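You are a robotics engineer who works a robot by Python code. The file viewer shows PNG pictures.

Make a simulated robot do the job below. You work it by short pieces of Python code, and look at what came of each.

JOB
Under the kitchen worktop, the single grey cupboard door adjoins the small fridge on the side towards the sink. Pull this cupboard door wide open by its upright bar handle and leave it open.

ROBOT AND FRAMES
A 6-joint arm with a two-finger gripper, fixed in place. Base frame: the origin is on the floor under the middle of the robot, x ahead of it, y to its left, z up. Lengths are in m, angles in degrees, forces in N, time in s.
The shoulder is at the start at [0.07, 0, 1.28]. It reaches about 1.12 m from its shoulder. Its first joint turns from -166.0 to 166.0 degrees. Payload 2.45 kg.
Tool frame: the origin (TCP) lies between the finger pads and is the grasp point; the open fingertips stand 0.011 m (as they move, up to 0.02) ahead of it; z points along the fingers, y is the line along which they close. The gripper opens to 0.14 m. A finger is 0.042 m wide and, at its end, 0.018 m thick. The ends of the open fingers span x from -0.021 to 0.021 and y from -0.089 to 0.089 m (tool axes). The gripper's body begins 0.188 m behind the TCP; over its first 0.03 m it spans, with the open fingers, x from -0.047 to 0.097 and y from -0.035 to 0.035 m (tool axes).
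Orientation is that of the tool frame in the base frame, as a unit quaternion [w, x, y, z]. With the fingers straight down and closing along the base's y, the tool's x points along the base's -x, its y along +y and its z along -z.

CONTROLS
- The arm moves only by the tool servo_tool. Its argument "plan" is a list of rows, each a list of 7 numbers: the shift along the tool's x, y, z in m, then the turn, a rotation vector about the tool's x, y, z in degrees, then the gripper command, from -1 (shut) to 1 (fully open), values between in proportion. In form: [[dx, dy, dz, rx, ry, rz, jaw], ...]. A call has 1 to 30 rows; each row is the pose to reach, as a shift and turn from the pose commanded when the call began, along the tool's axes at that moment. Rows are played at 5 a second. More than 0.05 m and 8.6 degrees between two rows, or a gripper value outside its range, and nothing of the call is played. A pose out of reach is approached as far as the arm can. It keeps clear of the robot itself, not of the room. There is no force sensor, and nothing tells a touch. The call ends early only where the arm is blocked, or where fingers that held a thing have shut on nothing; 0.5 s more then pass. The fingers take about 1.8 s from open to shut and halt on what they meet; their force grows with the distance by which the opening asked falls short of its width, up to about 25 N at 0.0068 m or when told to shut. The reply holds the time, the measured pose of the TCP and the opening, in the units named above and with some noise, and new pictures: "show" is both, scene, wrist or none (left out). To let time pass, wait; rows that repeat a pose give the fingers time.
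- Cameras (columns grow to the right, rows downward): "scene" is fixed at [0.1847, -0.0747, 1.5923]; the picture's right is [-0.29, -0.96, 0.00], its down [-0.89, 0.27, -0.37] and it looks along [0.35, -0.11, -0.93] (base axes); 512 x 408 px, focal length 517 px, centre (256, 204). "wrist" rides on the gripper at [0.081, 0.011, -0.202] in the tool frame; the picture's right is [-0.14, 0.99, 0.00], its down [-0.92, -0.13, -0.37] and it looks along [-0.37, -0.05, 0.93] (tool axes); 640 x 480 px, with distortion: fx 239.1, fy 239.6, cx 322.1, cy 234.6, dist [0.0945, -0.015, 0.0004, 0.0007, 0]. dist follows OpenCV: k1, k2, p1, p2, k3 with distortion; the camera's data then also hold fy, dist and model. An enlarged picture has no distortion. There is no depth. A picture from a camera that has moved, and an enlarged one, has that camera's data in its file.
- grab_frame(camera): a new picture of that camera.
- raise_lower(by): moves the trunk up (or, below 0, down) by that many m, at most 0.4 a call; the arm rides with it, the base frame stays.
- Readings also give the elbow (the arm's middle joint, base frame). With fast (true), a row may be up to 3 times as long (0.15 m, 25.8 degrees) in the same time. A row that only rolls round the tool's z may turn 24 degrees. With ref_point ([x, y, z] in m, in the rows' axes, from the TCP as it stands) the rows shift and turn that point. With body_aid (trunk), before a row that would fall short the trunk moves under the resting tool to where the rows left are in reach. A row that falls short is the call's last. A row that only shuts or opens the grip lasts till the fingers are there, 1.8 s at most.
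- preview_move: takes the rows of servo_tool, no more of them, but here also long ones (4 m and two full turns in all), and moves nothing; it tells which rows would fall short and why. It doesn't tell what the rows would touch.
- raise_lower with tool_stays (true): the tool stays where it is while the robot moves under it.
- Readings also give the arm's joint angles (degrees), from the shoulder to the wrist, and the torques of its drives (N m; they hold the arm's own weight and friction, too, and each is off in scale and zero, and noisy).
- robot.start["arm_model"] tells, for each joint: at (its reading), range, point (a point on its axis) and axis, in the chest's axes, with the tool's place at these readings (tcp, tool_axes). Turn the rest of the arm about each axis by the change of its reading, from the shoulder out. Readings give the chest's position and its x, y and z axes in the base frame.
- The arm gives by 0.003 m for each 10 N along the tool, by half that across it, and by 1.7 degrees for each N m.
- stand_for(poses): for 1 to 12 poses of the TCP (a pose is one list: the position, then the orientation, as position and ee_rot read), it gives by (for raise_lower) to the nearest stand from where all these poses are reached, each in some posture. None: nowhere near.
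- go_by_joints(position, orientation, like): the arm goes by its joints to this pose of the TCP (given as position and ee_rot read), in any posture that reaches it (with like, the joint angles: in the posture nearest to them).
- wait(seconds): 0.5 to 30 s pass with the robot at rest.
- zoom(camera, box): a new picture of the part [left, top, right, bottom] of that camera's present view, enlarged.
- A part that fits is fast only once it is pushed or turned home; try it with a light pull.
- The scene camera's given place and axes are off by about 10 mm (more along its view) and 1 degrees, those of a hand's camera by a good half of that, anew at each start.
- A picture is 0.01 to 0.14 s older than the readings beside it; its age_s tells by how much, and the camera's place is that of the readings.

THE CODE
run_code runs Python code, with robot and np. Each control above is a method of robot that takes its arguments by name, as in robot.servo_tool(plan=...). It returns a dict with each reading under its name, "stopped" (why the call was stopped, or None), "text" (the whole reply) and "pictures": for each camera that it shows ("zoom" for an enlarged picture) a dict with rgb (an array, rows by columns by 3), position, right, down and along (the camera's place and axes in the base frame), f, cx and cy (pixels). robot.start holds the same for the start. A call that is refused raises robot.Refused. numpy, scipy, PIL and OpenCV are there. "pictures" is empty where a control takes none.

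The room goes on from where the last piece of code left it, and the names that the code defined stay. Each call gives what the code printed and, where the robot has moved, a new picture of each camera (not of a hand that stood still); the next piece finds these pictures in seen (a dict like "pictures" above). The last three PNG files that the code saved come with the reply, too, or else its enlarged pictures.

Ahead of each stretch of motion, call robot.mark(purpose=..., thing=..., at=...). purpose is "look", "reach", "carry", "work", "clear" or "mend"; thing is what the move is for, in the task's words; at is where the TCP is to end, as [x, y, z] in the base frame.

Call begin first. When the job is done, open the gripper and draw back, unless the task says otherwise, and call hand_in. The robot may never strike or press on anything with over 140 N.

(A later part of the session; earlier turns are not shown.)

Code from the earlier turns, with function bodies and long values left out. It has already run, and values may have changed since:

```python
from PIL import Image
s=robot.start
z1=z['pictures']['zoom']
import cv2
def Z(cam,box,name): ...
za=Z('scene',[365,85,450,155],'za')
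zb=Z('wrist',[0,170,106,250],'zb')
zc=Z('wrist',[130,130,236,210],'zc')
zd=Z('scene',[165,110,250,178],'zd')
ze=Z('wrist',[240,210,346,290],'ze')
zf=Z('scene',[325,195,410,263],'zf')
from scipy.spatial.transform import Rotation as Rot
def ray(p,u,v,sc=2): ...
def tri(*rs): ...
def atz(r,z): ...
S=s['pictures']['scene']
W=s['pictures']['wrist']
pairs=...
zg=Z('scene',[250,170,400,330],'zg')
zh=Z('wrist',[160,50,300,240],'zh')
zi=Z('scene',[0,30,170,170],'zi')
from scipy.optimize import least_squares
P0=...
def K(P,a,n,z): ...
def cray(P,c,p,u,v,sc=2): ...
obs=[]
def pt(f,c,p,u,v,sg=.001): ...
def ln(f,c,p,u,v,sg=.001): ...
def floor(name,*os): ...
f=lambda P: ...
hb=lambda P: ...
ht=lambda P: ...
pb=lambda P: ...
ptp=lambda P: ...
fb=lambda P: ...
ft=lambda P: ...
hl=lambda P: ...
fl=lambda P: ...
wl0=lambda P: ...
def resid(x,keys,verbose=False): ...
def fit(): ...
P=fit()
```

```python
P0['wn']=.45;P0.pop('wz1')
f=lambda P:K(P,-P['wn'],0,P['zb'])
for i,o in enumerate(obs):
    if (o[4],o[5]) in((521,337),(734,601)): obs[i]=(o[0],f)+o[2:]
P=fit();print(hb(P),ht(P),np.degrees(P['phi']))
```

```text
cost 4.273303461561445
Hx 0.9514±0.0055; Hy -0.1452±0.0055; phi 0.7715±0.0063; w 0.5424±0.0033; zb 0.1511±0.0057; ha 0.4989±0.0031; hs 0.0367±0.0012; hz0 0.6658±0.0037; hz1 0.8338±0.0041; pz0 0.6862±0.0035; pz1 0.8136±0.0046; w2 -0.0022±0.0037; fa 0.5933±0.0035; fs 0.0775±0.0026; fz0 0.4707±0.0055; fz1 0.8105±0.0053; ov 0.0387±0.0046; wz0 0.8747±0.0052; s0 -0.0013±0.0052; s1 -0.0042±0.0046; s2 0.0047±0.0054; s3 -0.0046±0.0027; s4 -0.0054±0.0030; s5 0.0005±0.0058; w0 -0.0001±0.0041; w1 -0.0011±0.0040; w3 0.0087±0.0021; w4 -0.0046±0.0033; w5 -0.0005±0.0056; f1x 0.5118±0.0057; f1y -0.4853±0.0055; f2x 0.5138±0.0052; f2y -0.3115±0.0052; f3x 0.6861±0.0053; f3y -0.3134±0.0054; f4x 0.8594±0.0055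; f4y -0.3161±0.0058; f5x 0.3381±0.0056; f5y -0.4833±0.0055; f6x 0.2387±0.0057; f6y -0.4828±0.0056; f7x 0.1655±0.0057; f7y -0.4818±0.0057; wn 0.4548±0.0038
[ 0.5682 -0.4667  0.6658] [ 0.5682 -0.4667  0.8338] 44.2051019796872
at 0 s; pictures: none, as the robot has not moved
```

```python
AM=s['arm_model'];CH=np.array(s['chest position'])
def fk(q,dz=0,pts=False):
    R=np.eye(3);t=np.zeros(3);out=[]
    for i in range(7):
        a=np.array(AM['axis'][i]);p=np.array(AM['point'][i]);out.append(R@p+t+CH+[0,0,dz])
        Ri=Rot.from_rotvec(a*np.radians(q[i]-AM['at'][i])).as_matrix()
        t=t+R@(p-Ri@p);R=R@Ri
    r=(R@np.array(AM['tcp'])+t+CH+[0,0,dz],R@np.array(AM['tool_axes']).T)
    return r+(out,) if pts else r
def ik(p,R,q0,dz=0):
    idx=[0,1,3,4,5,6]
    def f(x):
        q=np.zeros(7);q[idx]=x;a,b=fk(q,dz)
        return np.r_[a-p,.3*Rot.from_matrix(b@R.T).as_rotvec(),1e-6*(x-np.array(q0)[idx])]
    o=least_squares(f,np.array(q0)[idx]);q=np.zeros(7);q[idx]=o.x
    return q,np.linalg.norm(o.fun[:6])
def toolR(bang,th):
    b=np.array([np.cos(np.radians(bang)),np.sin(np.radians(bang)),0]);th=np.radians(th)
    z=-b*np.cos(th)-np.array([0,0,1])*np.sin(th);x=b*np.sin(th)-np.array([0,0,1])*np.cos(th)
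    return np.array([x,np.cross(z,x),z]).T
def doorpose(P,al,psi,th,zg=.75,hin=(0.005,-.005)):
    H=K(P,hin[0],hin[1],zg);G=K(P,P['ha'],P['hs'],zg)
    p=H+Rot.from_euler('z',-al,degrees=True).apply(G-H)
    return p,toolR(np.degrees(P['phi'])+90-al+psi,th)
for th,psi1,dz in((45,0,0),(45,35,0),(45,45,0),(50,30,0),(55,20,0),(35,50,0),(45,30,-.09)):
    print('th',th,'psi_end',psi1,'dz',dz);q=[40,45,0,100,0,-45,0]
    for al in(0,15,30,45,60,75,85,90,95):
        p,R=doorpose(P,al,psi1*al/90,th);q,e=ik(p,R,q,dz);print('  ',al,p,q.round(0),round(e,4))
```

```text
th 45 psi_end 0 dz 0
   0 [ 0.5682 -0.4667  0.75  ] [ 42.  74.   0. 105.   4. -44.  -0.] 0.0
   15 [ 0.4999 -0.3568  0.75  ] [ 27.  74.   0. 120.  28. -57.   9.] 0.0
   30 [ 0.4623 -0.233   0.75  ] [  2.  74.   0. 123.  59. -52.  21.] 0.0
   45 [ 0.4581 -0.1037  0.75  ] [-17.  73.   0. 113. 102. -43.   8.] 0.0
   60 [0.4874 0.0223 0.75  ] [-27.  76.   0.  91. 140. -54. -11.] 0.0
   75 [0.5484 0.1365 0.75  ] [-29.  87.   0.  56. 159. -79. -18.] 0.0
   85 [0.6047 0.202  0.75  ] [ -29.  105.    0.   11.  165. -103.  -19.] 0.0222
   90 [0.6369 0.2309 0.75  ] [ -28.  104.    0.   11.  168. -101.  -15.] 0.0541
   95 [0.6715 0.2569 0.75  ] [-27. 102.   0.  11. 171. -99. -12.] 0.0857
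th 45 psi_end 35 dz 0
   0 [ 0.5682 -0.4667  0.75  ] [ 42.  74.   0. 105.   4. -44.  -0.] 0.0
   15 [ 0.4999 -0.3568  0.75  ] [ 30.  74.   0. 122.  20. -59.   8.] 0.0
   30 [ 0.4623 -0.233   0.75  ] [  6.  76.   0. 128.  44. -60.  23.] 0.0
   45 [ 0.4581 -0.1037  0.75  ] [-19.  74.   0. 122.  77. -47.  23.] 0.0
   60 [0.4874 0.0223 0.75  ] [-32.  74.   0. 105. 116. -46.  -2.] 0.0
   75 [0.5484 0.1365 0.75  ] [-37.  80.   0.  77. 141. -62. -21.] 0.0
   85 [0.6047 0.202  0.75  ] [-37.  92.   0.  45. 149. -80. -30.] 0.0
   90 [0.6369 0.2309 0.75  ] [-37. 106.   0.  11. 151. -96. -37.] 0.0098
   95 [0.6715 0.2569 0.75  ] [-36. 105.   0.  11. 152. -94. -36.] 0.0428
th 45 psi_end 45 dz 0
   0 [ 0.5682 -0.4667  0.75  ] [ 42.  74.   0. 105.   4. -44.  -0.] 0.0
   15 [ 0.4999 -0.3568  0.75  ] [ 31.  74.   0. 122.  18. -60.   7.] 0.0
   30 [ 0.4623 -0.233   0.75  ] [  7.  76.   0. 129.  40. -63.  23.] 0.0
   45 [ 0.4581 -0.1037  0.75  ] [-19.  75.   0. 125.  70. -49.  26.] 0.0
   60 [0.4874 0.0223 0.75  ] [-34.  73.   0. 109. 107. -44.   3.] 0.0
   75 [0.5484 0.1365 0.75  ] [-39.  78.   0.  83. 134. -57. -19.] 0.0
   85 [0.6047 0.202  0.75  ] [-39.  87.   0.  56. 144. -72. -30.] 0.0
   90 [0.6369 0.2309 0.75  ] [-39.  97.   0.  32. 147. -84. -37.] 0.0
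   95 [0.6715 0.2569 0.75  ] [-38. 106.   0.  11. 148. -92. -42.] 0.0239
th 50 psi_end 30 dz 0
   0 [ 0.5682 -0.4667  0.75  ] [ 42.  71.   0. 104.   4. -35.  -1.] 0.0
   15 [ 0.4999 -0.3568  0.75  ] [ 31.  71.   0. 121.  21. -51.   6.] 0.0
   30 [ 0.4623 -0.233   0.75  ] [  8.  72.   0. 128.  42. -53.  22.] 0.0
   45 [ 0.4581 -0.1037  0.75  ] [-16.  71.   0. 123.  75. -42.  22.] 0.0
   60 [0.4874 0.0223 0.75  ] [-29.  71.   0. 107. 118. -41.  -3.] 0.0
   75 [0.5484 0.1365 0.75  ] [-34.  78.   0.  79. 144. -57. -21.] 0.0
   85 [0.6047 0.202  0.75  ] [-35.  88.   0.  49. 153. -76. -28.] 0.0
   90 [0.6369 0.2309 0.75  ] [-35. 105.   0.  11. 156. -95. -35.] 0.003
   95 [0.6715 0.2569 0.75  ] [-34. 104.   0.  11. 157. -93. -33.] 0.0359
th 55 psi_end 20 dz 0
   0 [ 0.5682 -0.4667  0.75  ] [ 42.  70.   0. 102.   5. -27.  -1.] 0.0
   15 [ 0.4999 -0.3568  0.75  ] [ 31.  68.   0. 120.  22. -42.   5.] 0.0
   30 [ 0.4623 -0.233   0.75  ] [ 11.  69.   0. 127.  43. -45.  20.] 0.0
   45 [ 0.4581 -0.1037  0.75  ] [-12.  68.   0. 123.  77. -36.  19.] 0.0
   60 [0.4874 0.0223 0.75  ] [-26.  69.   0. 106. 123. -37.  -6.] 0.0
   75 [0.5484 0.1365 0.75  ] [-31.  76.   0.  79. 150. -55. -21.] 0.0
   85 [0.6047 0.202  0.75  ] [-32.  87.   0.  50. 159. -74. -25.] 0.0
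   90 [0.6369 0.2309 0.75  ] [-31. 104.   0.  12. 162. -95. -29.] 0.0005
   95 [0.6715 0.2569 0.75  ] [-31. 103.   0.  11. 163. -93. -27.] 0.0327
th 35 psi_end 50 dz 0
   0 [ 0.5682 -0.4667  0.75  ] [ 41.  79.   0. 106.   4. -60.   0.] 0.0
   15 [ 0.4999 -0.3568  0.75  ] [ 29.  81.   0. 121.  20. -76.   9.] 0.0
   30 [ 0.4623 -0.233   0.75  ] [  2.  84.   0. 127.  46. -74.  26.] 0.0
   45 [ 0.4581 -0.1037  0.75  ] [-26.  81.   0. 121.  77. -57.  26.] 0.0
   60 [0.4874 0.0223 0.75  ] [-39.  79.   0. 104. 109. -54.   4.] 0.0
   75 [0.5484 0.1365 0.75  ] [-43.  84.   0.  77. 130. -66. -18.] 0.0
   85 [0.6047 0.202  0.75  ] [-42.  95.   0.  46. 138. -82. -31.] 0.0
   90 [0.6369 0.2309 0.75  ] [-42. 110.   0.  11. 139. -97. -43.] 0.007
   95 [0.6715 0.2569 0.75  ] [-41. 108.   0.  11. 140. -94. -43.] 0.0391
th 45 psi_end 30 dz -0.09
   0 [ 0.5682 -0.4667  0.75  ] [ 42.  61.   0. 114.   4. -40.  -1.] 0.0
   15 [ 0.4999 -0.3568  0.75  ] [ 29.  60.   0. 131.  23. -55.   6.] 0.0
   30 [ 0.4623 -0.233   0.75  ] [  5.  62.   0. 137.  48. -56.  20.] 0.0
   45 [ 0.4581 -0.1037  0.75  ] [-19.  60.   0. 130.  85. -45.  15.] 0.0
   60 [0.4874 0.0223 0.75  ] [-32.  62.   0. 111. 123. -49.  -8.] 0.0
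   75 [0.5484 0.1365 0.75  ] [-36.  70.   0.  83. 145. -66. -22.] 0.0
   85 [0.6047 0.202  0.75  ] [-36.  81.   0.  53. 152. -84. -29.] 0.0
   90 [0.6369 0.2309 0.75  ] [ -35.   96.    0.   21.  153. -101.  -35.] 0.0
   95 [0.6715 0.2569 0.75  ] [ -35.   99.    0.   11.  154. -103.  -35.] 0.0332
at 0 s; pictures: none, as the robot has not moved
```

```python
def q2R(q): return Rot.from_quat([q[1],q[2],q[3],q[0]]).as_matrix()
cmd=[np.array(s['position']),q2R(s['ee_rot'])]
def rows(poses,jaws,c=None):
    c=c or cmd
    if np.isscalar(jaws): jaws=[jaws]*len(poses)
    return [[float(v) for v in np.r_[c[1].T@(p-c[0]),Rot.from_matrix(c[1].T@R).as_rotvec(degrees=True),j]] for (p,R),j in zip(poses,jaws)]
def steps(poses,c=None):
    a=[tuple(c or cmd)]+list(poses)
    return [(round(float(np.linalg.norm(x[0]-y[0])),3),round(float(np.degrees(Rot.from_matrix(x[1].T@y[1]).magnitude())),1)) for x,y in zip(a,a[1:])]
def kc(P,p):
    o=K(P,0,0,0);return np.array([(p-o)@(K(P,1,0,0)-o),(p-o)@(K(P,0,1,0)-o),p[2]])
jaw=lambda w:w/.07-1
TH=50;PSI0=15
G,RG=doorpose(P,0,PSI0,TH);pre=G-.11*RG[:,2]
q0=np.array(s['joint angles']);q1,e=ik(pre,RG,[40,60,0,100,0,-35,0]);print(pre,q1,e)
N=17;t=np.arange(1,N+1)/N
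v=np.minimum(1,np.minimum(np.arange(1,N+1),np.arange(N,0,-1))/3.5);sv=np.cumsum(v)/v.sum()
path=[fk(q0+(q1-q0)*x) for x in sv]
print(steps(path))
for x,(p,R) in zip(sv,path): print(kc(P,p),(q0+(q1-q0)*x).round(1))
print(robot.preview_move(plan=rows(path,jaw(.038)))['text'])
psi=lambda al:PSI0+45*al/90
q=q1;arc=[doorpose(P,al,psi(al),TH) for al in range(0,96,8)]
arc.append((arc[-1][0]-.12*arc[-1][1][:,2],arc[-1][1]))
for p,R in arc: q,e=ik(p,R,q);print(p,q.round(0),round(e,4))
print(robot.preview_move(plan=rows(path+arc,jaw(.038)))['text'])
```

```text
[ 0.5074 -0.4305  0.8343] [ 51.263   58.5675   0.     121.2283 -20.5586 -39.8097   0.1078] 1.1353775451225015e-08
[(0.013, 1.1), (0.025, 2.1), (0.037, 3.1), (0.042, 3.5), (0.041, 3.5), (0.04, 3.4), (0.039, 3.4), (0.038, 3.4), (0.037, 3.4), (0.035, 3.4), (0.034, 3.4), (0.033, 3.4), (0.032, 3.5), (0.031, 3.5), (0.026, 3.1), (0.017, 2.1), (0.008, 1.1)]
[0.1278 0.378  0.9524] [ -4.1  38.6   0.  110.3  -0.4  30.3   5.1]
[0.1381 0.3568 0.9435] [ -1.8  39.4   0.  110.8  -1.2  27.5   4.9]
[0.1552 0.3264 0.9309] [  1.5  40.6   0.  111.4  -2.4  23.2   4.6]
[0.1773 0.293  0.9171] [  5.4  42.    0.  112.2  -3.9  18.2   4.2]
[0.2016 0.2622 0.9044] [  9.3  43.4   0.  113.   -5.3  13.3   3.9]
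[0.2276 0.234  0.8927] [ 13.2  44.9   0.  113.7  -6.7   8.3   3.5]
[0.2551 0.2086 0.882 ] [ 17.2  46.3   0.  114.5  -8.1   3.4   3.2]
[0.2837 0.186  0.8723] [ 21.1  47.7   0.  115.3  -9.6  -1.6   2.8]
[0.3133 0.1664 0.8636] [ 25.   49.1   0.  116.  -11.   -6.5   2.5]
[0.3434 0.1495 0.856 ] [ 28.9  50.5   0.  116.8 -12.4 -11.5   2.1]
[0.374  0.1355 0.8495] [ 32.8  51.9   0.  117.6 -13.8 -16.4   1.8]
[0.4047 0.1243 0.8441] [ 36.7  53.3   0.  118.4 -15.3 -21.4   1.4]
[0.4353 0.1157 0.8399] [ 40.6  54.7   0.  119.1 -16.7 -26.4   1.1]
[0.4658 0.1097 0.8368] [ 44.6  56.1   0.  119.9 -18.1 -31.3   0.7]
[0.4917 0.1065 0.8351] [ 47.9  57.4   0.  120.6 -19.3 -35.6   0.4]
[0.5087 0.1053 0.8344] [ 50.1  58.2   0.  121.  -20.2 -38.4   0.2]
[0.5172 0.105  0.8343] [ 51.3  58.6   0.  121.2 -20.6 -39.8   0.1]
every row is in reach
[ 0.5682 -0.4667  0.75  ] [ 48.  72.   0. 103. -20. -35.   3.] 0.0
[ 0.5281 -0.4103  0.75  ] [ 45.  71.   0. 114. -10. -45.  -1.] 0.0
[ 0.4964 -0.3489  0.75  ] [ 40.  71.   0. 124.  -1. -55.  -0.] 0.0
[ 0.4734 -0.2837  0.75  ] [ 30.  73.   0. 131.   9. -63.   6.] 0.0
[ 0.4598 -0.2159  0.75  ] [ 15.  75.   0. 134.  22. -67.  16.] 0.0
[ 0.4557 -0.1468  0.75  ] [ -3.  75.   0. 135.  36. -62.  27.] 0.0
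[ 0.4613 -0.0779  0.75  ] [-18.  73.   0. 131.  52. -52.  30.] 0.0
[ 0.4764 -0.0104  0.75  ] [-29.  71.   0. 124.  70. -43.  23.] 0.0
[0.5007 0.0543 0.75  ] [-35.  71.   0. 114.  92. -40.   8.] 0.0
[0.5339 0.115  0.75  ] [-38.  72.   0. 102. 112. -42.  -9.] 0.0
[0.5751 0.1705 0.75  ] [-40.  75.   0.  87. 127. -49. -23.] 0.0
[0.6237 0.2197 0.75  ] [-40.  82.   0.  67. 137. -59. -34.] 0.0
[0.6035 0.2941 0.8419] [-46.  74.   0.  66. 143. -68. -37.] 0.0
every row is in reach
at 0 s; pictures: scene, wrist
```

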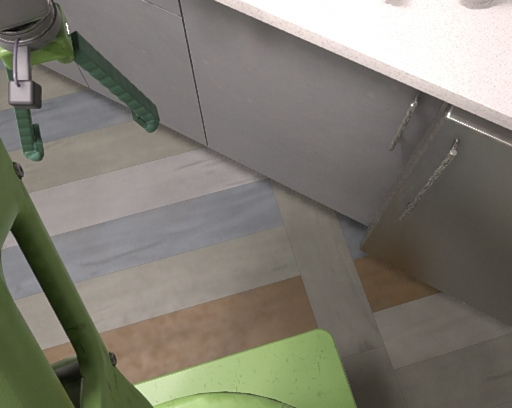

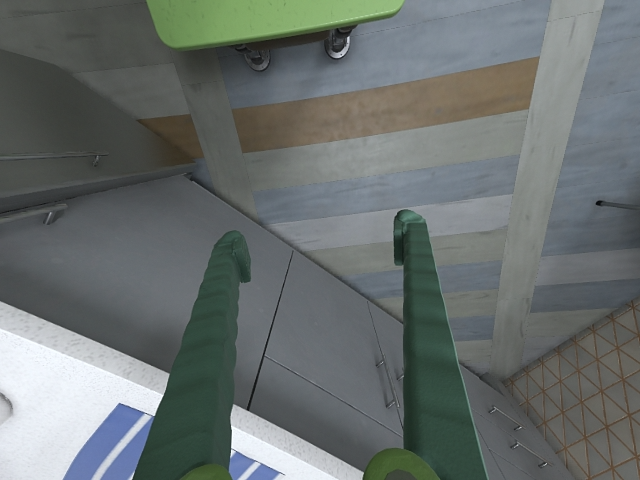

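```python
log=[]
def go(poses,jaws,**kw):
    r=robot.servo_tool(plan=rows(poses,jaws),**kw);print(r['text'])
    cmd[0],cmd[1]=poses[-1][0].copy(),poses[-1][1].copy()
    print('err',np.array(r['position'])-cmd[0],Rot.from_matrix(q2R(r['ee_rot'])@cmd[1].T).as_rotvec(degrees=True))
    log.append(r);return r
robot.mark(purpose='reach',thing='upright bar handle of the grey cupboard door',at=[float(x) for x in pre])
r1=go(path,[jaw(w) for w in np.interp(np.arange(1,N+1),[0,11],[.14,.038])],show='both')
W1=r1['pictures']['wrist'];Image.fromarray(W1['rgb']).resize((1280,960),Image.LANCZOS).save('w1.png')
```

```text
t: 3.9
position: [0.5081, -0.4317, 0.8358]
ee_rot: [0.332, 0.251, 0.905, -0.091]
opening: 0.0385
joint angles: [51.5, 58.5, 0.0, 121.3, -21.0, -40.1, 0.4]
joint torques: [-0.17, -26.92, 2.3, 0.0, 0.15, -0.88, -0.34]
elbow: [0.3049, -0.2945, 1.4647]
joints allow a turn about the tool's z of: [170.0, -170.0]
trunk travel left (down, up): [-0.09, 0.14]
chest position: [0.0396, 0.0002, 1.2805]
chest axes: [[1.0, 0.0, 0.0001], [0.0, 1.0, 0.0], [-0.0001, 0.0, 1.0]]
err [ 0.0007 -0.0012  0.0015] [-0.0375 -0.2808 -0.1668]
at 4 s; pictures: scene, wrist, w1.png
```

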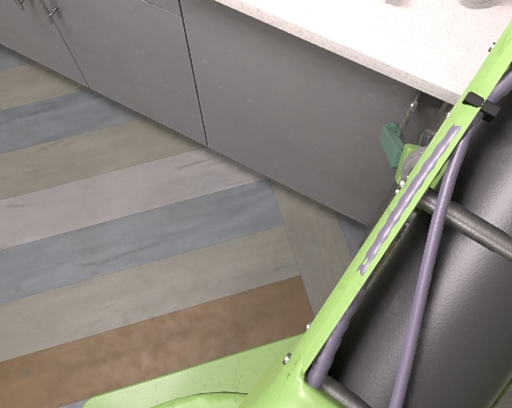

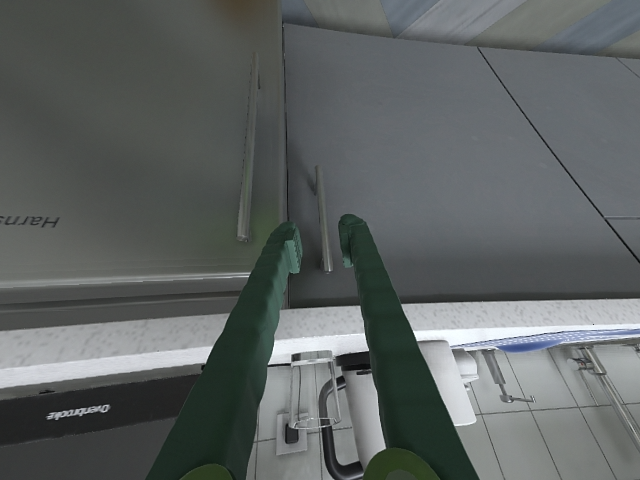

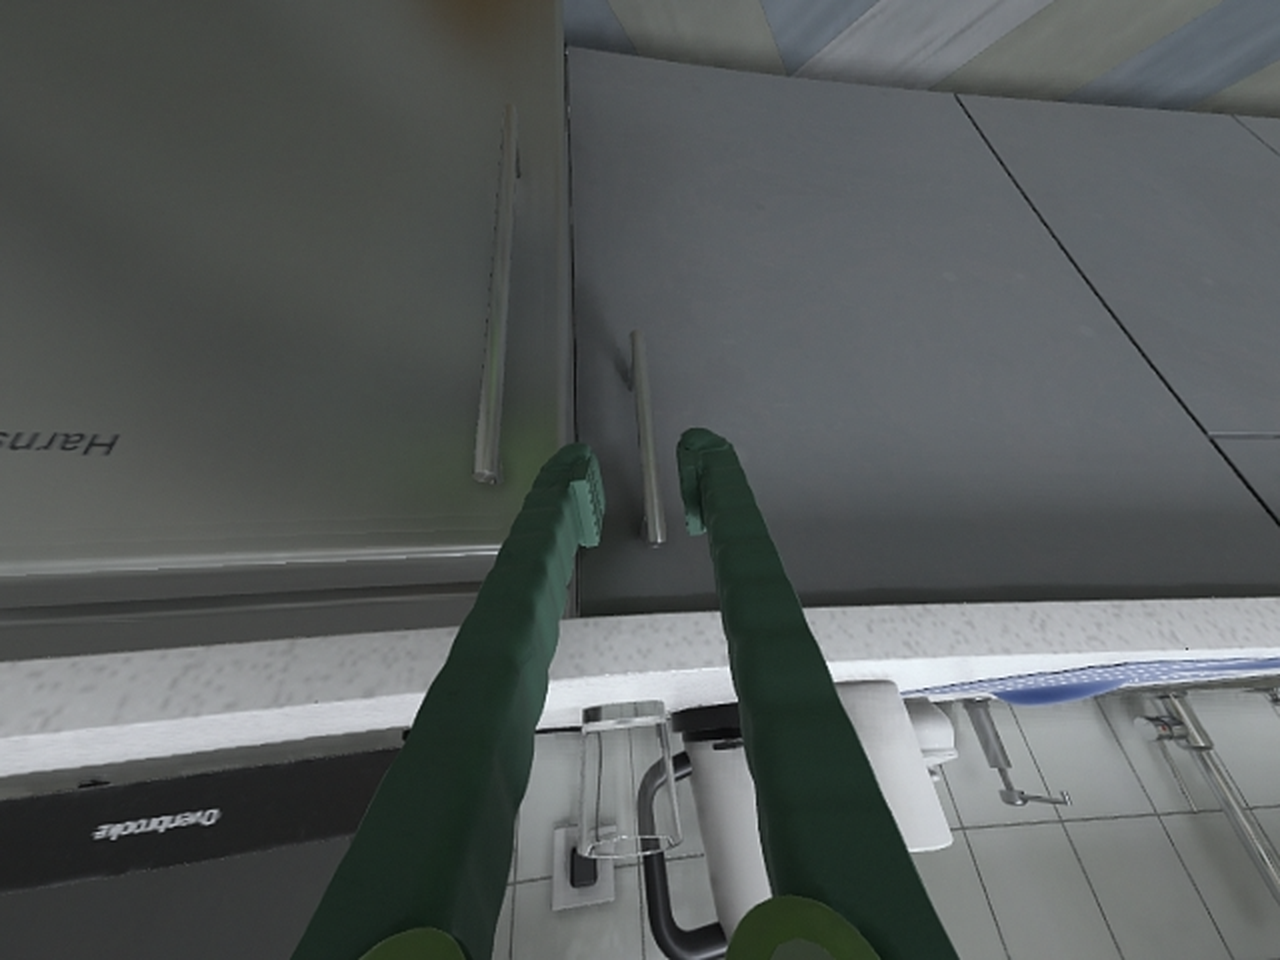

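```python
ya=Z('wrist',[240,155,400,285],'ya')
yb=Z('wrist',[230,5,500,125],'yb')
yc=Z('wrist',[520,150,640,320],'yc')
```

```text
ya 3.73 times; it has an f, cx and cy of its own {'position': array([ 0.3472, -0.3245,  0.9368]), 'right': array([0.5958, 0.7977, 0.0936]), 'down': array([ 0.3312, -0.3502,  0.8762]), 'along': array([ 0.7317, -0.491 , -0.4728]), 'f': 891.4, 'cx': 327.7, 'cy': 293.2, 'age_s': 0.078}
yb 2.48 times; it has an f, cx and cy of its own {'position': array([ 0.3472, -0.3245,  0.9368]), 'right': array([0.5958, 0.7977, 0.0936]), 'down': array([ 0.3312, -0.3502,  0.8762]), 'along': array([ 0.7317, -0.491 , -0.4728]), 'f': 593.9, 'cx': 222.4, 'cy': 568.0, 'age_s': 0.078}
yc 3.00 times; it has an f, cx and cy of its own {'position': array([ 0.3472, -0.3245,  0.9368]), 'right': array([0.5958, 0.7977, 0.0936]), 'down': array([ 0.3312, -0.3502,  0.8762]), 'along': array([ 0.7317, -0.491 , -0.4728]), 'f': 718.0, 'cx': -275.7, 'cy': 239.1, 'age_s': 0.078}
at 4 s; pictures: ya.png, yb.png, yc.png
```

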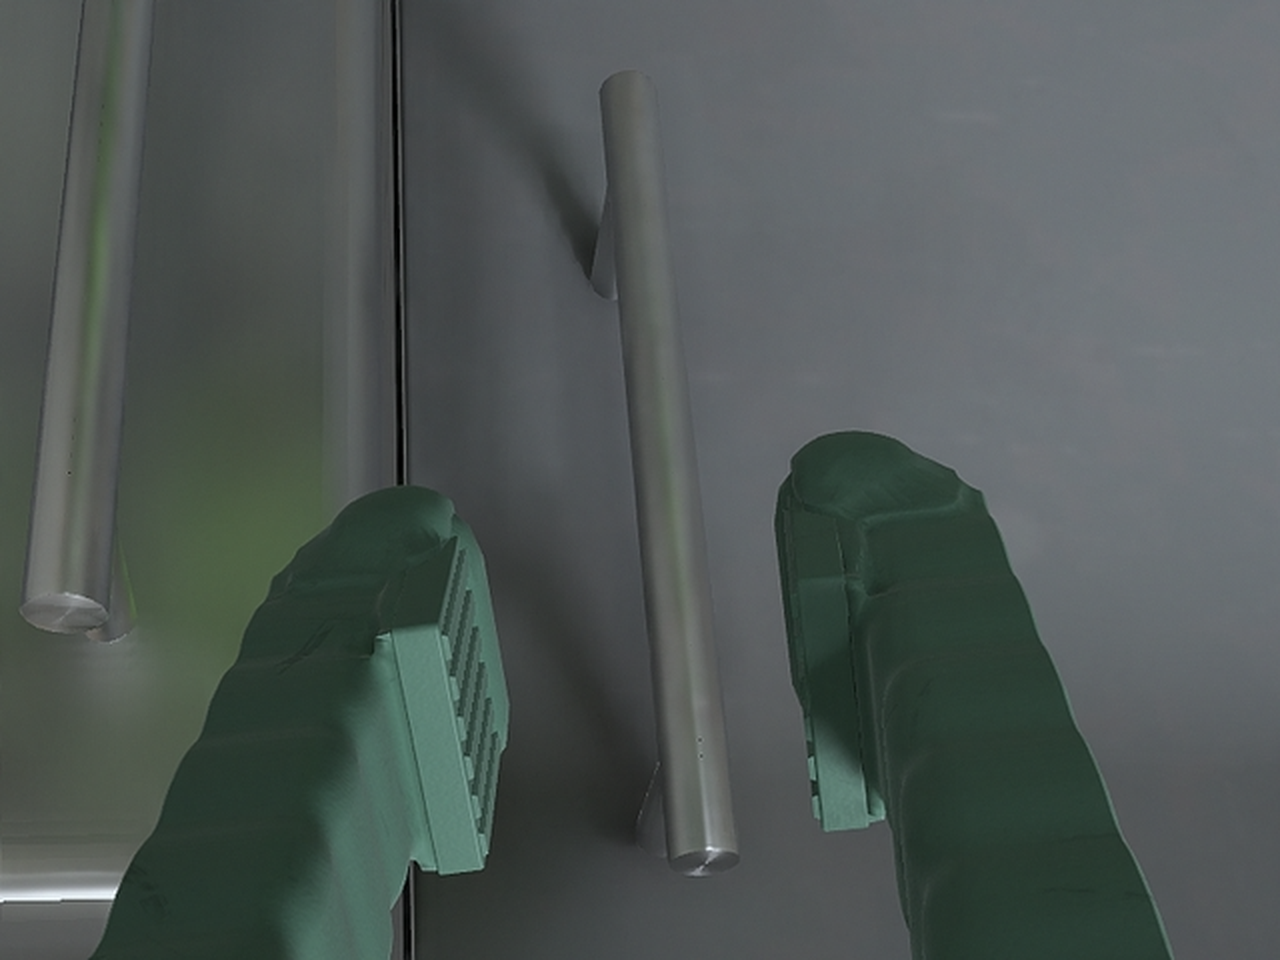

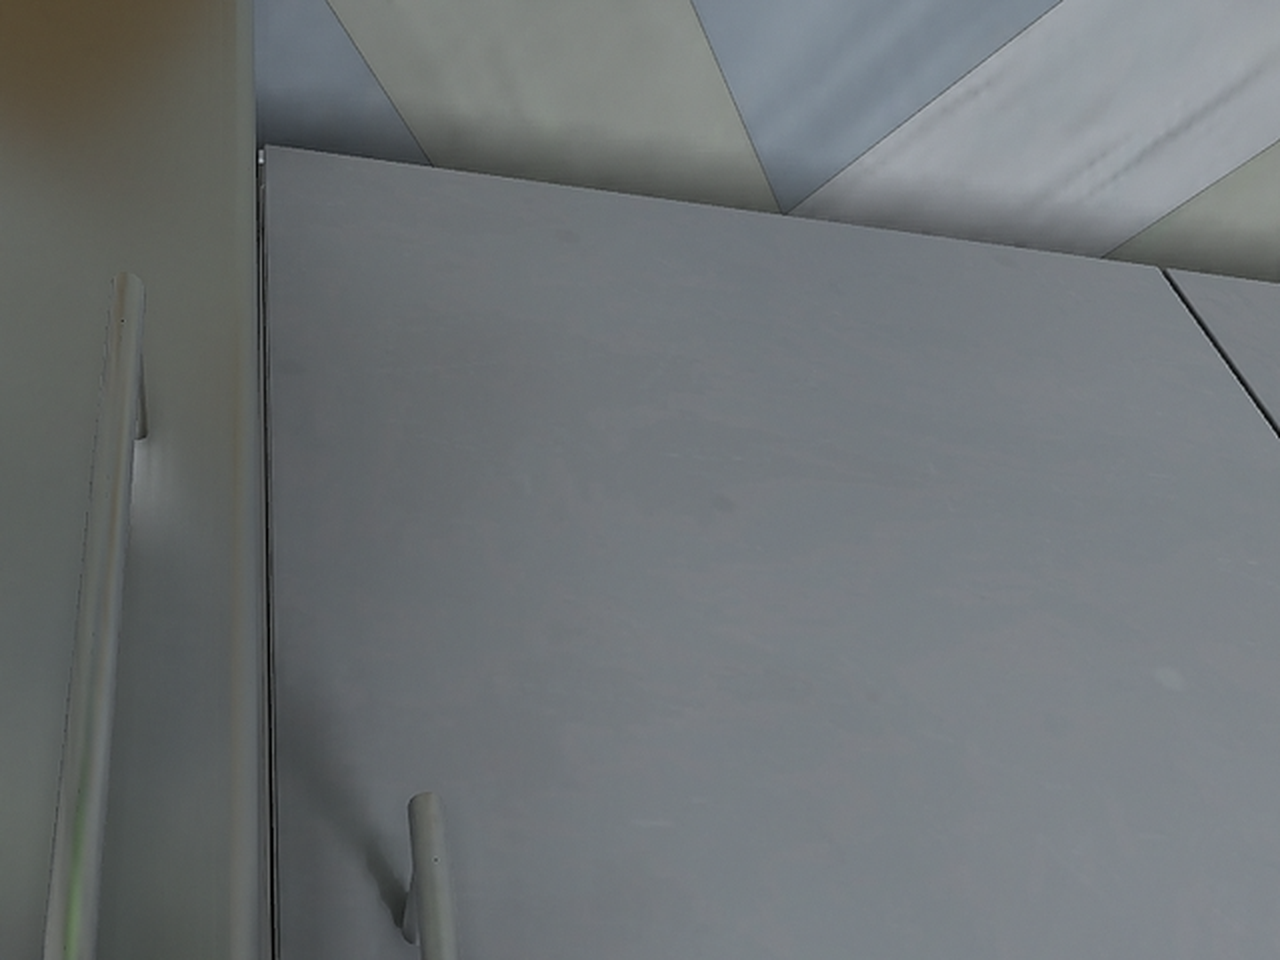

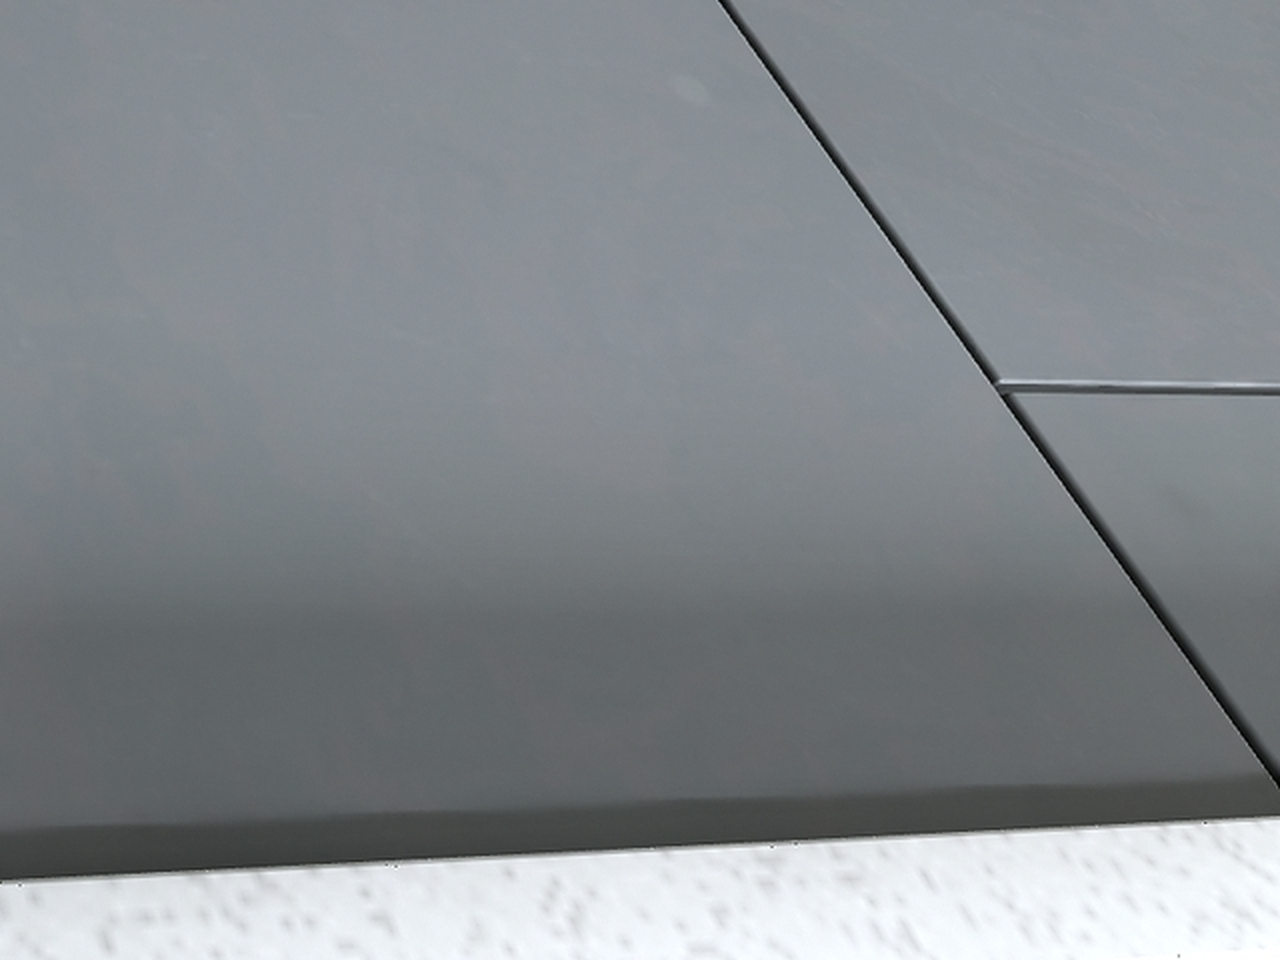

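```python
pt(hb,'w',ya,627,91);pt(ht,'w',ya,704,862);pt(ft,'w',ya,64,612);pt(fb,'w',yb,128,285)
pt(pb,'w',ya,614,283,.002);pt(ptp,'w',ya,666,846,.002)
pt(lambda P:K(P,P['w'],0,P['zb']),'w',yb,266,145);pt(lambda P:K(P,0,0,P['zb']),'w',yb,1159,267)
pt(lambda P:np.array([P['f4x'],P['f4y'],0]),'w',yb,784,215)
ln(hl,'w',yc,717,0);ln(hl,'w',yc,1278,789);ln(fl,'w',ya,402,2);ln(fl,'w',ya,414,958)
ln(wl0,'w',yc,2,881);ln(wl0,'w',yc,1278,816);ln(wl0,'w',W1,2,663,.003);ln(wl0,'w',W1,460,624,.003)
P0.update(px=.016,py=.019,pz=-.02)
T1=(np.array(r1['position']),q2R(r1['ee_rot']))
for sx,sy,u,v in((1,-1,438,626),(-1,-1,483,869),(1,1,803,578),(-1,1,824,831)):
    pt(lambda P,sx=sx,sy=sy:T1[0]+T1[1]@np.array([sx*P['px'],sy*P['py'],P['pz']]),'w',ya,u,v,.003)
P=fit();print(hb(P),ht(P),np.degrees(P['phi']))
G,RG=doorpose(P,0,PSI0,TH);print(G,T1[1].T@(G-T1[0]))
```

```text
p w 666 846 1.6
cost 16.89153794136967
Hx 0.9484±0.0019; Hy -0.1371±0.0016; phi 0.7875±0.0021; w 0.5445±0.0012; zb 0.1534±0.0023; ha 0.4997±0.0011; hs 0.0376±0.0009; hz0 0.6705±0.0013; hz1 0.8382±0.0013; pz0 0.6899±0.0013; pz1 0.8207±0.0014; w2 -0.0091±0.0008; fa 0.5949±0.0013; fs 0.0783±0.0016; fz0 0.4729±0.0032; fz1 0.8143±0.0015; ov 0.0389±0.0015; wz0 0.8787±0.0015; s0 0.0012±0.0027; s1 -0.0019±0.0023; s2 -0.0042±0.0029; s3 -0.0048±0.0018; s4 -0.0090±0.0021; s5 -0.0134±0.0020; w0 0.0033±0.0005; w1 -0.0054±0.0015; w3 0.0091±0.0013; w4 -0.0019±0.0017; w5 -0.0139±0.0011; f1x 0.5123±0.0019; f1y -0.4861±0.0021; f2x 0.5119±0.0019; f2y -0.3114±0.0019; f3x 0.6851±0.0021; f3y -0.3109±0.0022; f4x 0.8592±0.0021; f4y -0.3109±0.0021; f5x 0.3377±0.0018; f5y -0.4866±0.0020; f6x 0.2377±0.0019; f6y -0.4876±0.0020; f7x 0.1642±0.0019; f7y -0.4876±0.0020; wn 0.4551±0.0027; px 0.0162±0.0004; py 0.0209±0.0005; pz -0.0194±0.0037
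[ 0.5691 -0.4646  0.6705] [ 0.5691 -0.4646  0.8382] 45.12282159593516
[ 0.5691 -0.4646  0.75  ] [0.0026 0.003  0.1103]
at 4 s; pictures: none, as the robot has not moved
```

```python
ZG=.754
G,RG=doorpose(P,0,PSI0,TH,ZG)
bdir=-RG[:,2].copy();bdir[2]=0;bdir/=np.linalg.norm(bdir)
Gc=G+.002*bdir
robot.mark(purpose='reach',thing='upright bar handle of the grey cupboard door',at=[float(x) for x in Gc])
p0=cmd[0].copy()
fr=[.12,.33,.56,.76,.91,1,1]
r2=go([(p0+(Gc-p0)*x,RG) for x in fr],[jaw(.032)]*6+[-1],show='both')
xa=Z('wrist',[220,120,420,340],'xa')
```

```text
t: 6.7
position: [0.5678, -0.4638, 0.755]
ee_rot: [0.33, 0.241, 0.908, -0.086]
opening: 0.0119
joint angles: [48.7, 70.9, 0.0, 103.6, -21.8, -34.8, 3.5]
joint torques: [1.67, -30.41, 1.58, -1.34, 0.33, -0.91, -0.26]
elbow: [0.3415, -0.3058, 1.3788]
joints allow a turn about the tool's z of: [170.0, -170.0]
trunk travel left (down, up): [-0.09, 0.14]
chest position: [0.0397, 0.0003, 1.2805]
chest axes: [[1.0, 0.0, 0.0], [0.0, 1.0, 0.0], [0.0, 0.0, 1.0]]
err [ 0.0004 -0.0002  0.001 ] [0.1922 0.0028 0.2081]
xa 2.23 times; it has an f, cx and cy of its own {'position': array([ 0.4054, -0.3601,  0.8583]), 'right': array([0.581 , 0.8087, 0.092 ]), 'down': array([ 0.3429, -0.3457,  0.8734]), 'along': array([ 0.7381, -0.4759, -0.4783]), 'f': 532.4, 'cx': 324.5, 'cy': 249.7, 'age_s': 0.101}
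at 7 s; pictures: scene, wrist, xa.png
```

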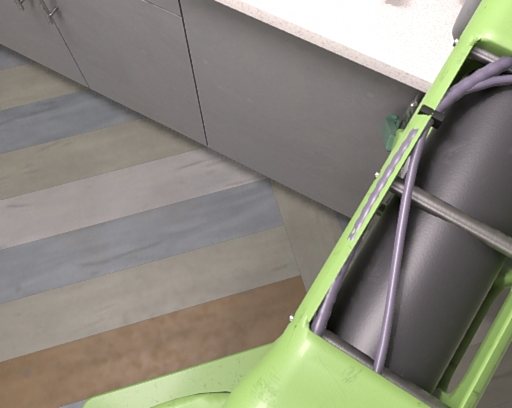

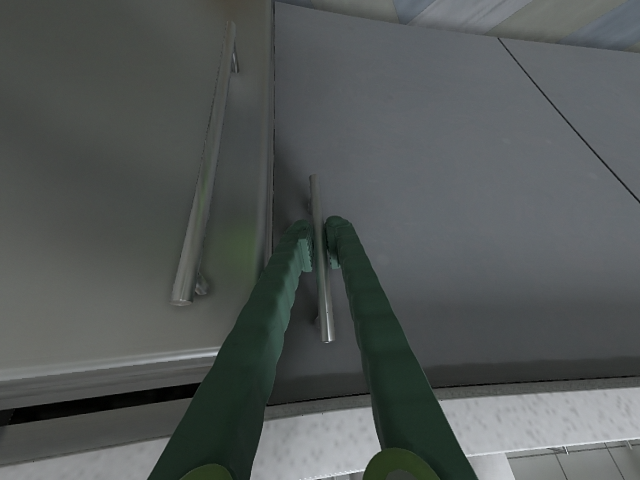

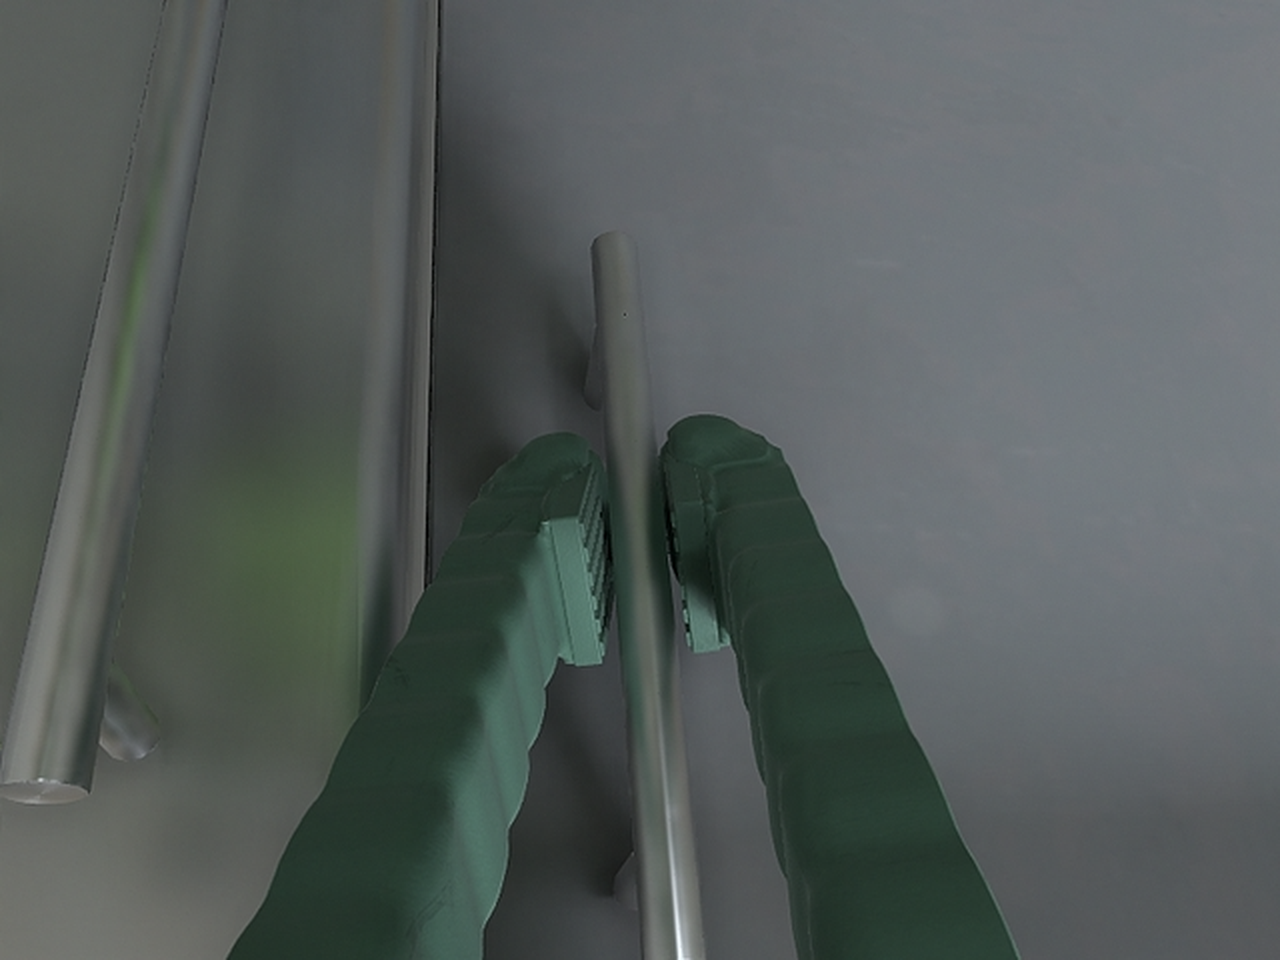

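```python
W2=r2['pictures']['wrist']
xb=Z('wrist',[200,165,440,355],'xb')
def proj(P,c,p,X):
    M=np.array([p['right'],p['down'],p['along']]).T
    o=p['position']+M@np.array([P[c+str(i)] for i in range(3)])
    d=Rot.from_rotvec([P[c+str(i)] for i in range(3,6)]).inv().apply(np.linalg.solve(M,X-o))
    return 2*np.array([p['f']*d[0]/d[2]+p['cx'],p['f']*d[1]/d[2]+p['cy']])
for f in(hb,ht,ft): print(proj(P,'w',xb,f(P)),proj(P,'w',xa,f(P)))
```

```text
xb 2.57 times; it has an f, cx and cy of its own {'position': array([ 0.4054, -0.3601,  0.8583]), 'right': array([0.581 , 0.8087, 0.092 ]), 'down': array([ 0.3429, -0.3457,  0.8734]), 'along': array([ 0.7381, -0.4759, -0.4783]), 'f': 615.3, 'cx': 325.3, 'cy': 177.4, 'age_s': 0.101}
[611.5984  63.2729] [615.2531 247.1507]
[681.1343 889.9273] [675.4204 962.429 ]
[-48.7501 686.8663] [ 43.8741 786.7267]
at 7 s; pictures: xb.png
```

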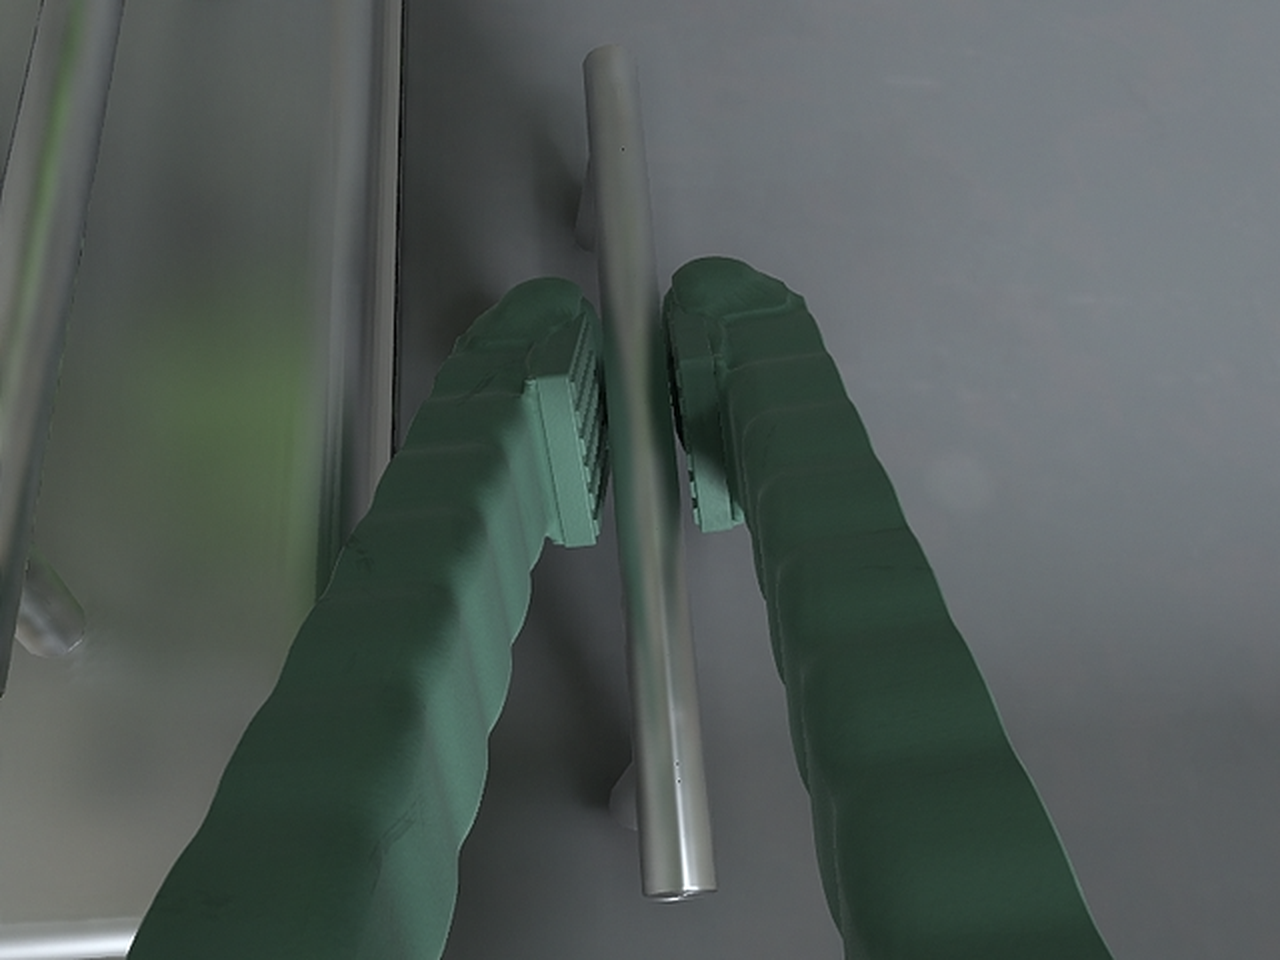

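```python
HIN=(.005,-.005)
psi=lambda al:PSI0+40*max(0,al-10)/80
def gp(al,hin=None):
    p,R=doorpose(P,al,psi(al),TH,ZG,hin or HIN)
    b=-R[:,2].copy();b[2]=0;b/=np.linalg.norm(b)
    return p+.002*b,R
als=[.5,1.5,3,5,7.5,10.5,13.5,16.5,19.5,22.5,25.5,28.5,31.5,33.7,35]
arc=[gp(a) for a in als];print(steps(arc))
robot.mark(purpose='work',thing='grey cupboard door',at=[float(x) for x in arc[-1][0]])
r3=go(arc,-1,show='both')
va=Z('wrist',[200,165,440,355],'va')
vb=Z('scene',[165,110,250,178],'vb')
vc=Z('wrist',[230,0,560,200],'vc')
```

```text
[(0.004, 0.5), (0.009, 1.0), (0.013, 1.5), (0.017, 2.0), (0.022, 2.5), (0.026, 2.7), (0.026, 1.5), (0.026, 1.5), (0.026, 1.5), (0.026, 1.5), (0.026, 1.5), (0.026, 1.5), (0.026, 1.5), (0.019, 1.1), (0.011, 0.7)]
t: 10.0
position: [0.4487, -0.1894, 0.7551]
ee_rot: [0.307, 0.415, 0.842, -0.155]
opening: 0.0119
joint angles: [5.4, 74.4, 0.0, 135.3, 32.2, -63.3, 23.6]
joint torques: [0.77, -28.06, 1.5, 1.04, -0.44, -2.38, -0.42]
elbow: [0.4827, -0.0395, 1.3522]
joints allow a turn about the tool's z of: [140.0, -190.0]
trunk travel left (down, up): [-0.09, 0.14]
chest position: [0.0396, 0.0006, 1.2805]
chest axes: [[1.0, -0.0001, 0.0001], [0.0001, 1.0, -0.0003], [-0.0001, 0.0003, 1.0]]
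err [-0.004  -0.0018  0.0011] [-0.4075  0.136  -0.2275]
va 2.57 times; it has an f, cx and cy of its own {'position': array([ 0.3412, -0.0304,  0.8579]), 'right': array([0.8511, 0.5183, 0.0844]), 'down': array([ 0.1847, -0.4458,  0.8758]), 'along': array([ 0.4915, -0.7298, -0.4752]), 'f': 615.3, 'cx': 325.3, 'cy': 177.4, 'age_s': 0.103}
vb 6.00 times; it has an f, cx and cy of its own {'position': array([ 0.1847, -0.0747,  1.5923]), 'right': array([-0.2934, -0.956 ,  0.    ]), 'down': array([-0.8896,  0.2731, -0.3661]), 'along': array([ 0.3499, -0.1074, -0.9306]), 'f': 3100.4, 'cx': 547.0, 'cy': 564.0, 'age_s': 0.112}
vc 2.05 times; it has an f, cx and cy of its own {'position': array([ 0.3412, -0.0304,  0.8579]), 'right': array([0.8511, 0.5183, 0.0844]), 'down': array([ 0.1847, -0.4458,  0.8758]), 'along': array([ 0.4915, -0.7298, -0.4752]), 'f': 489.8, 'cx': 185.8, 'cy': 468.3, 'age_s': 0.103}
at 10 s; pictures: scene, wrist, va.png, vb.png, vc.png
```

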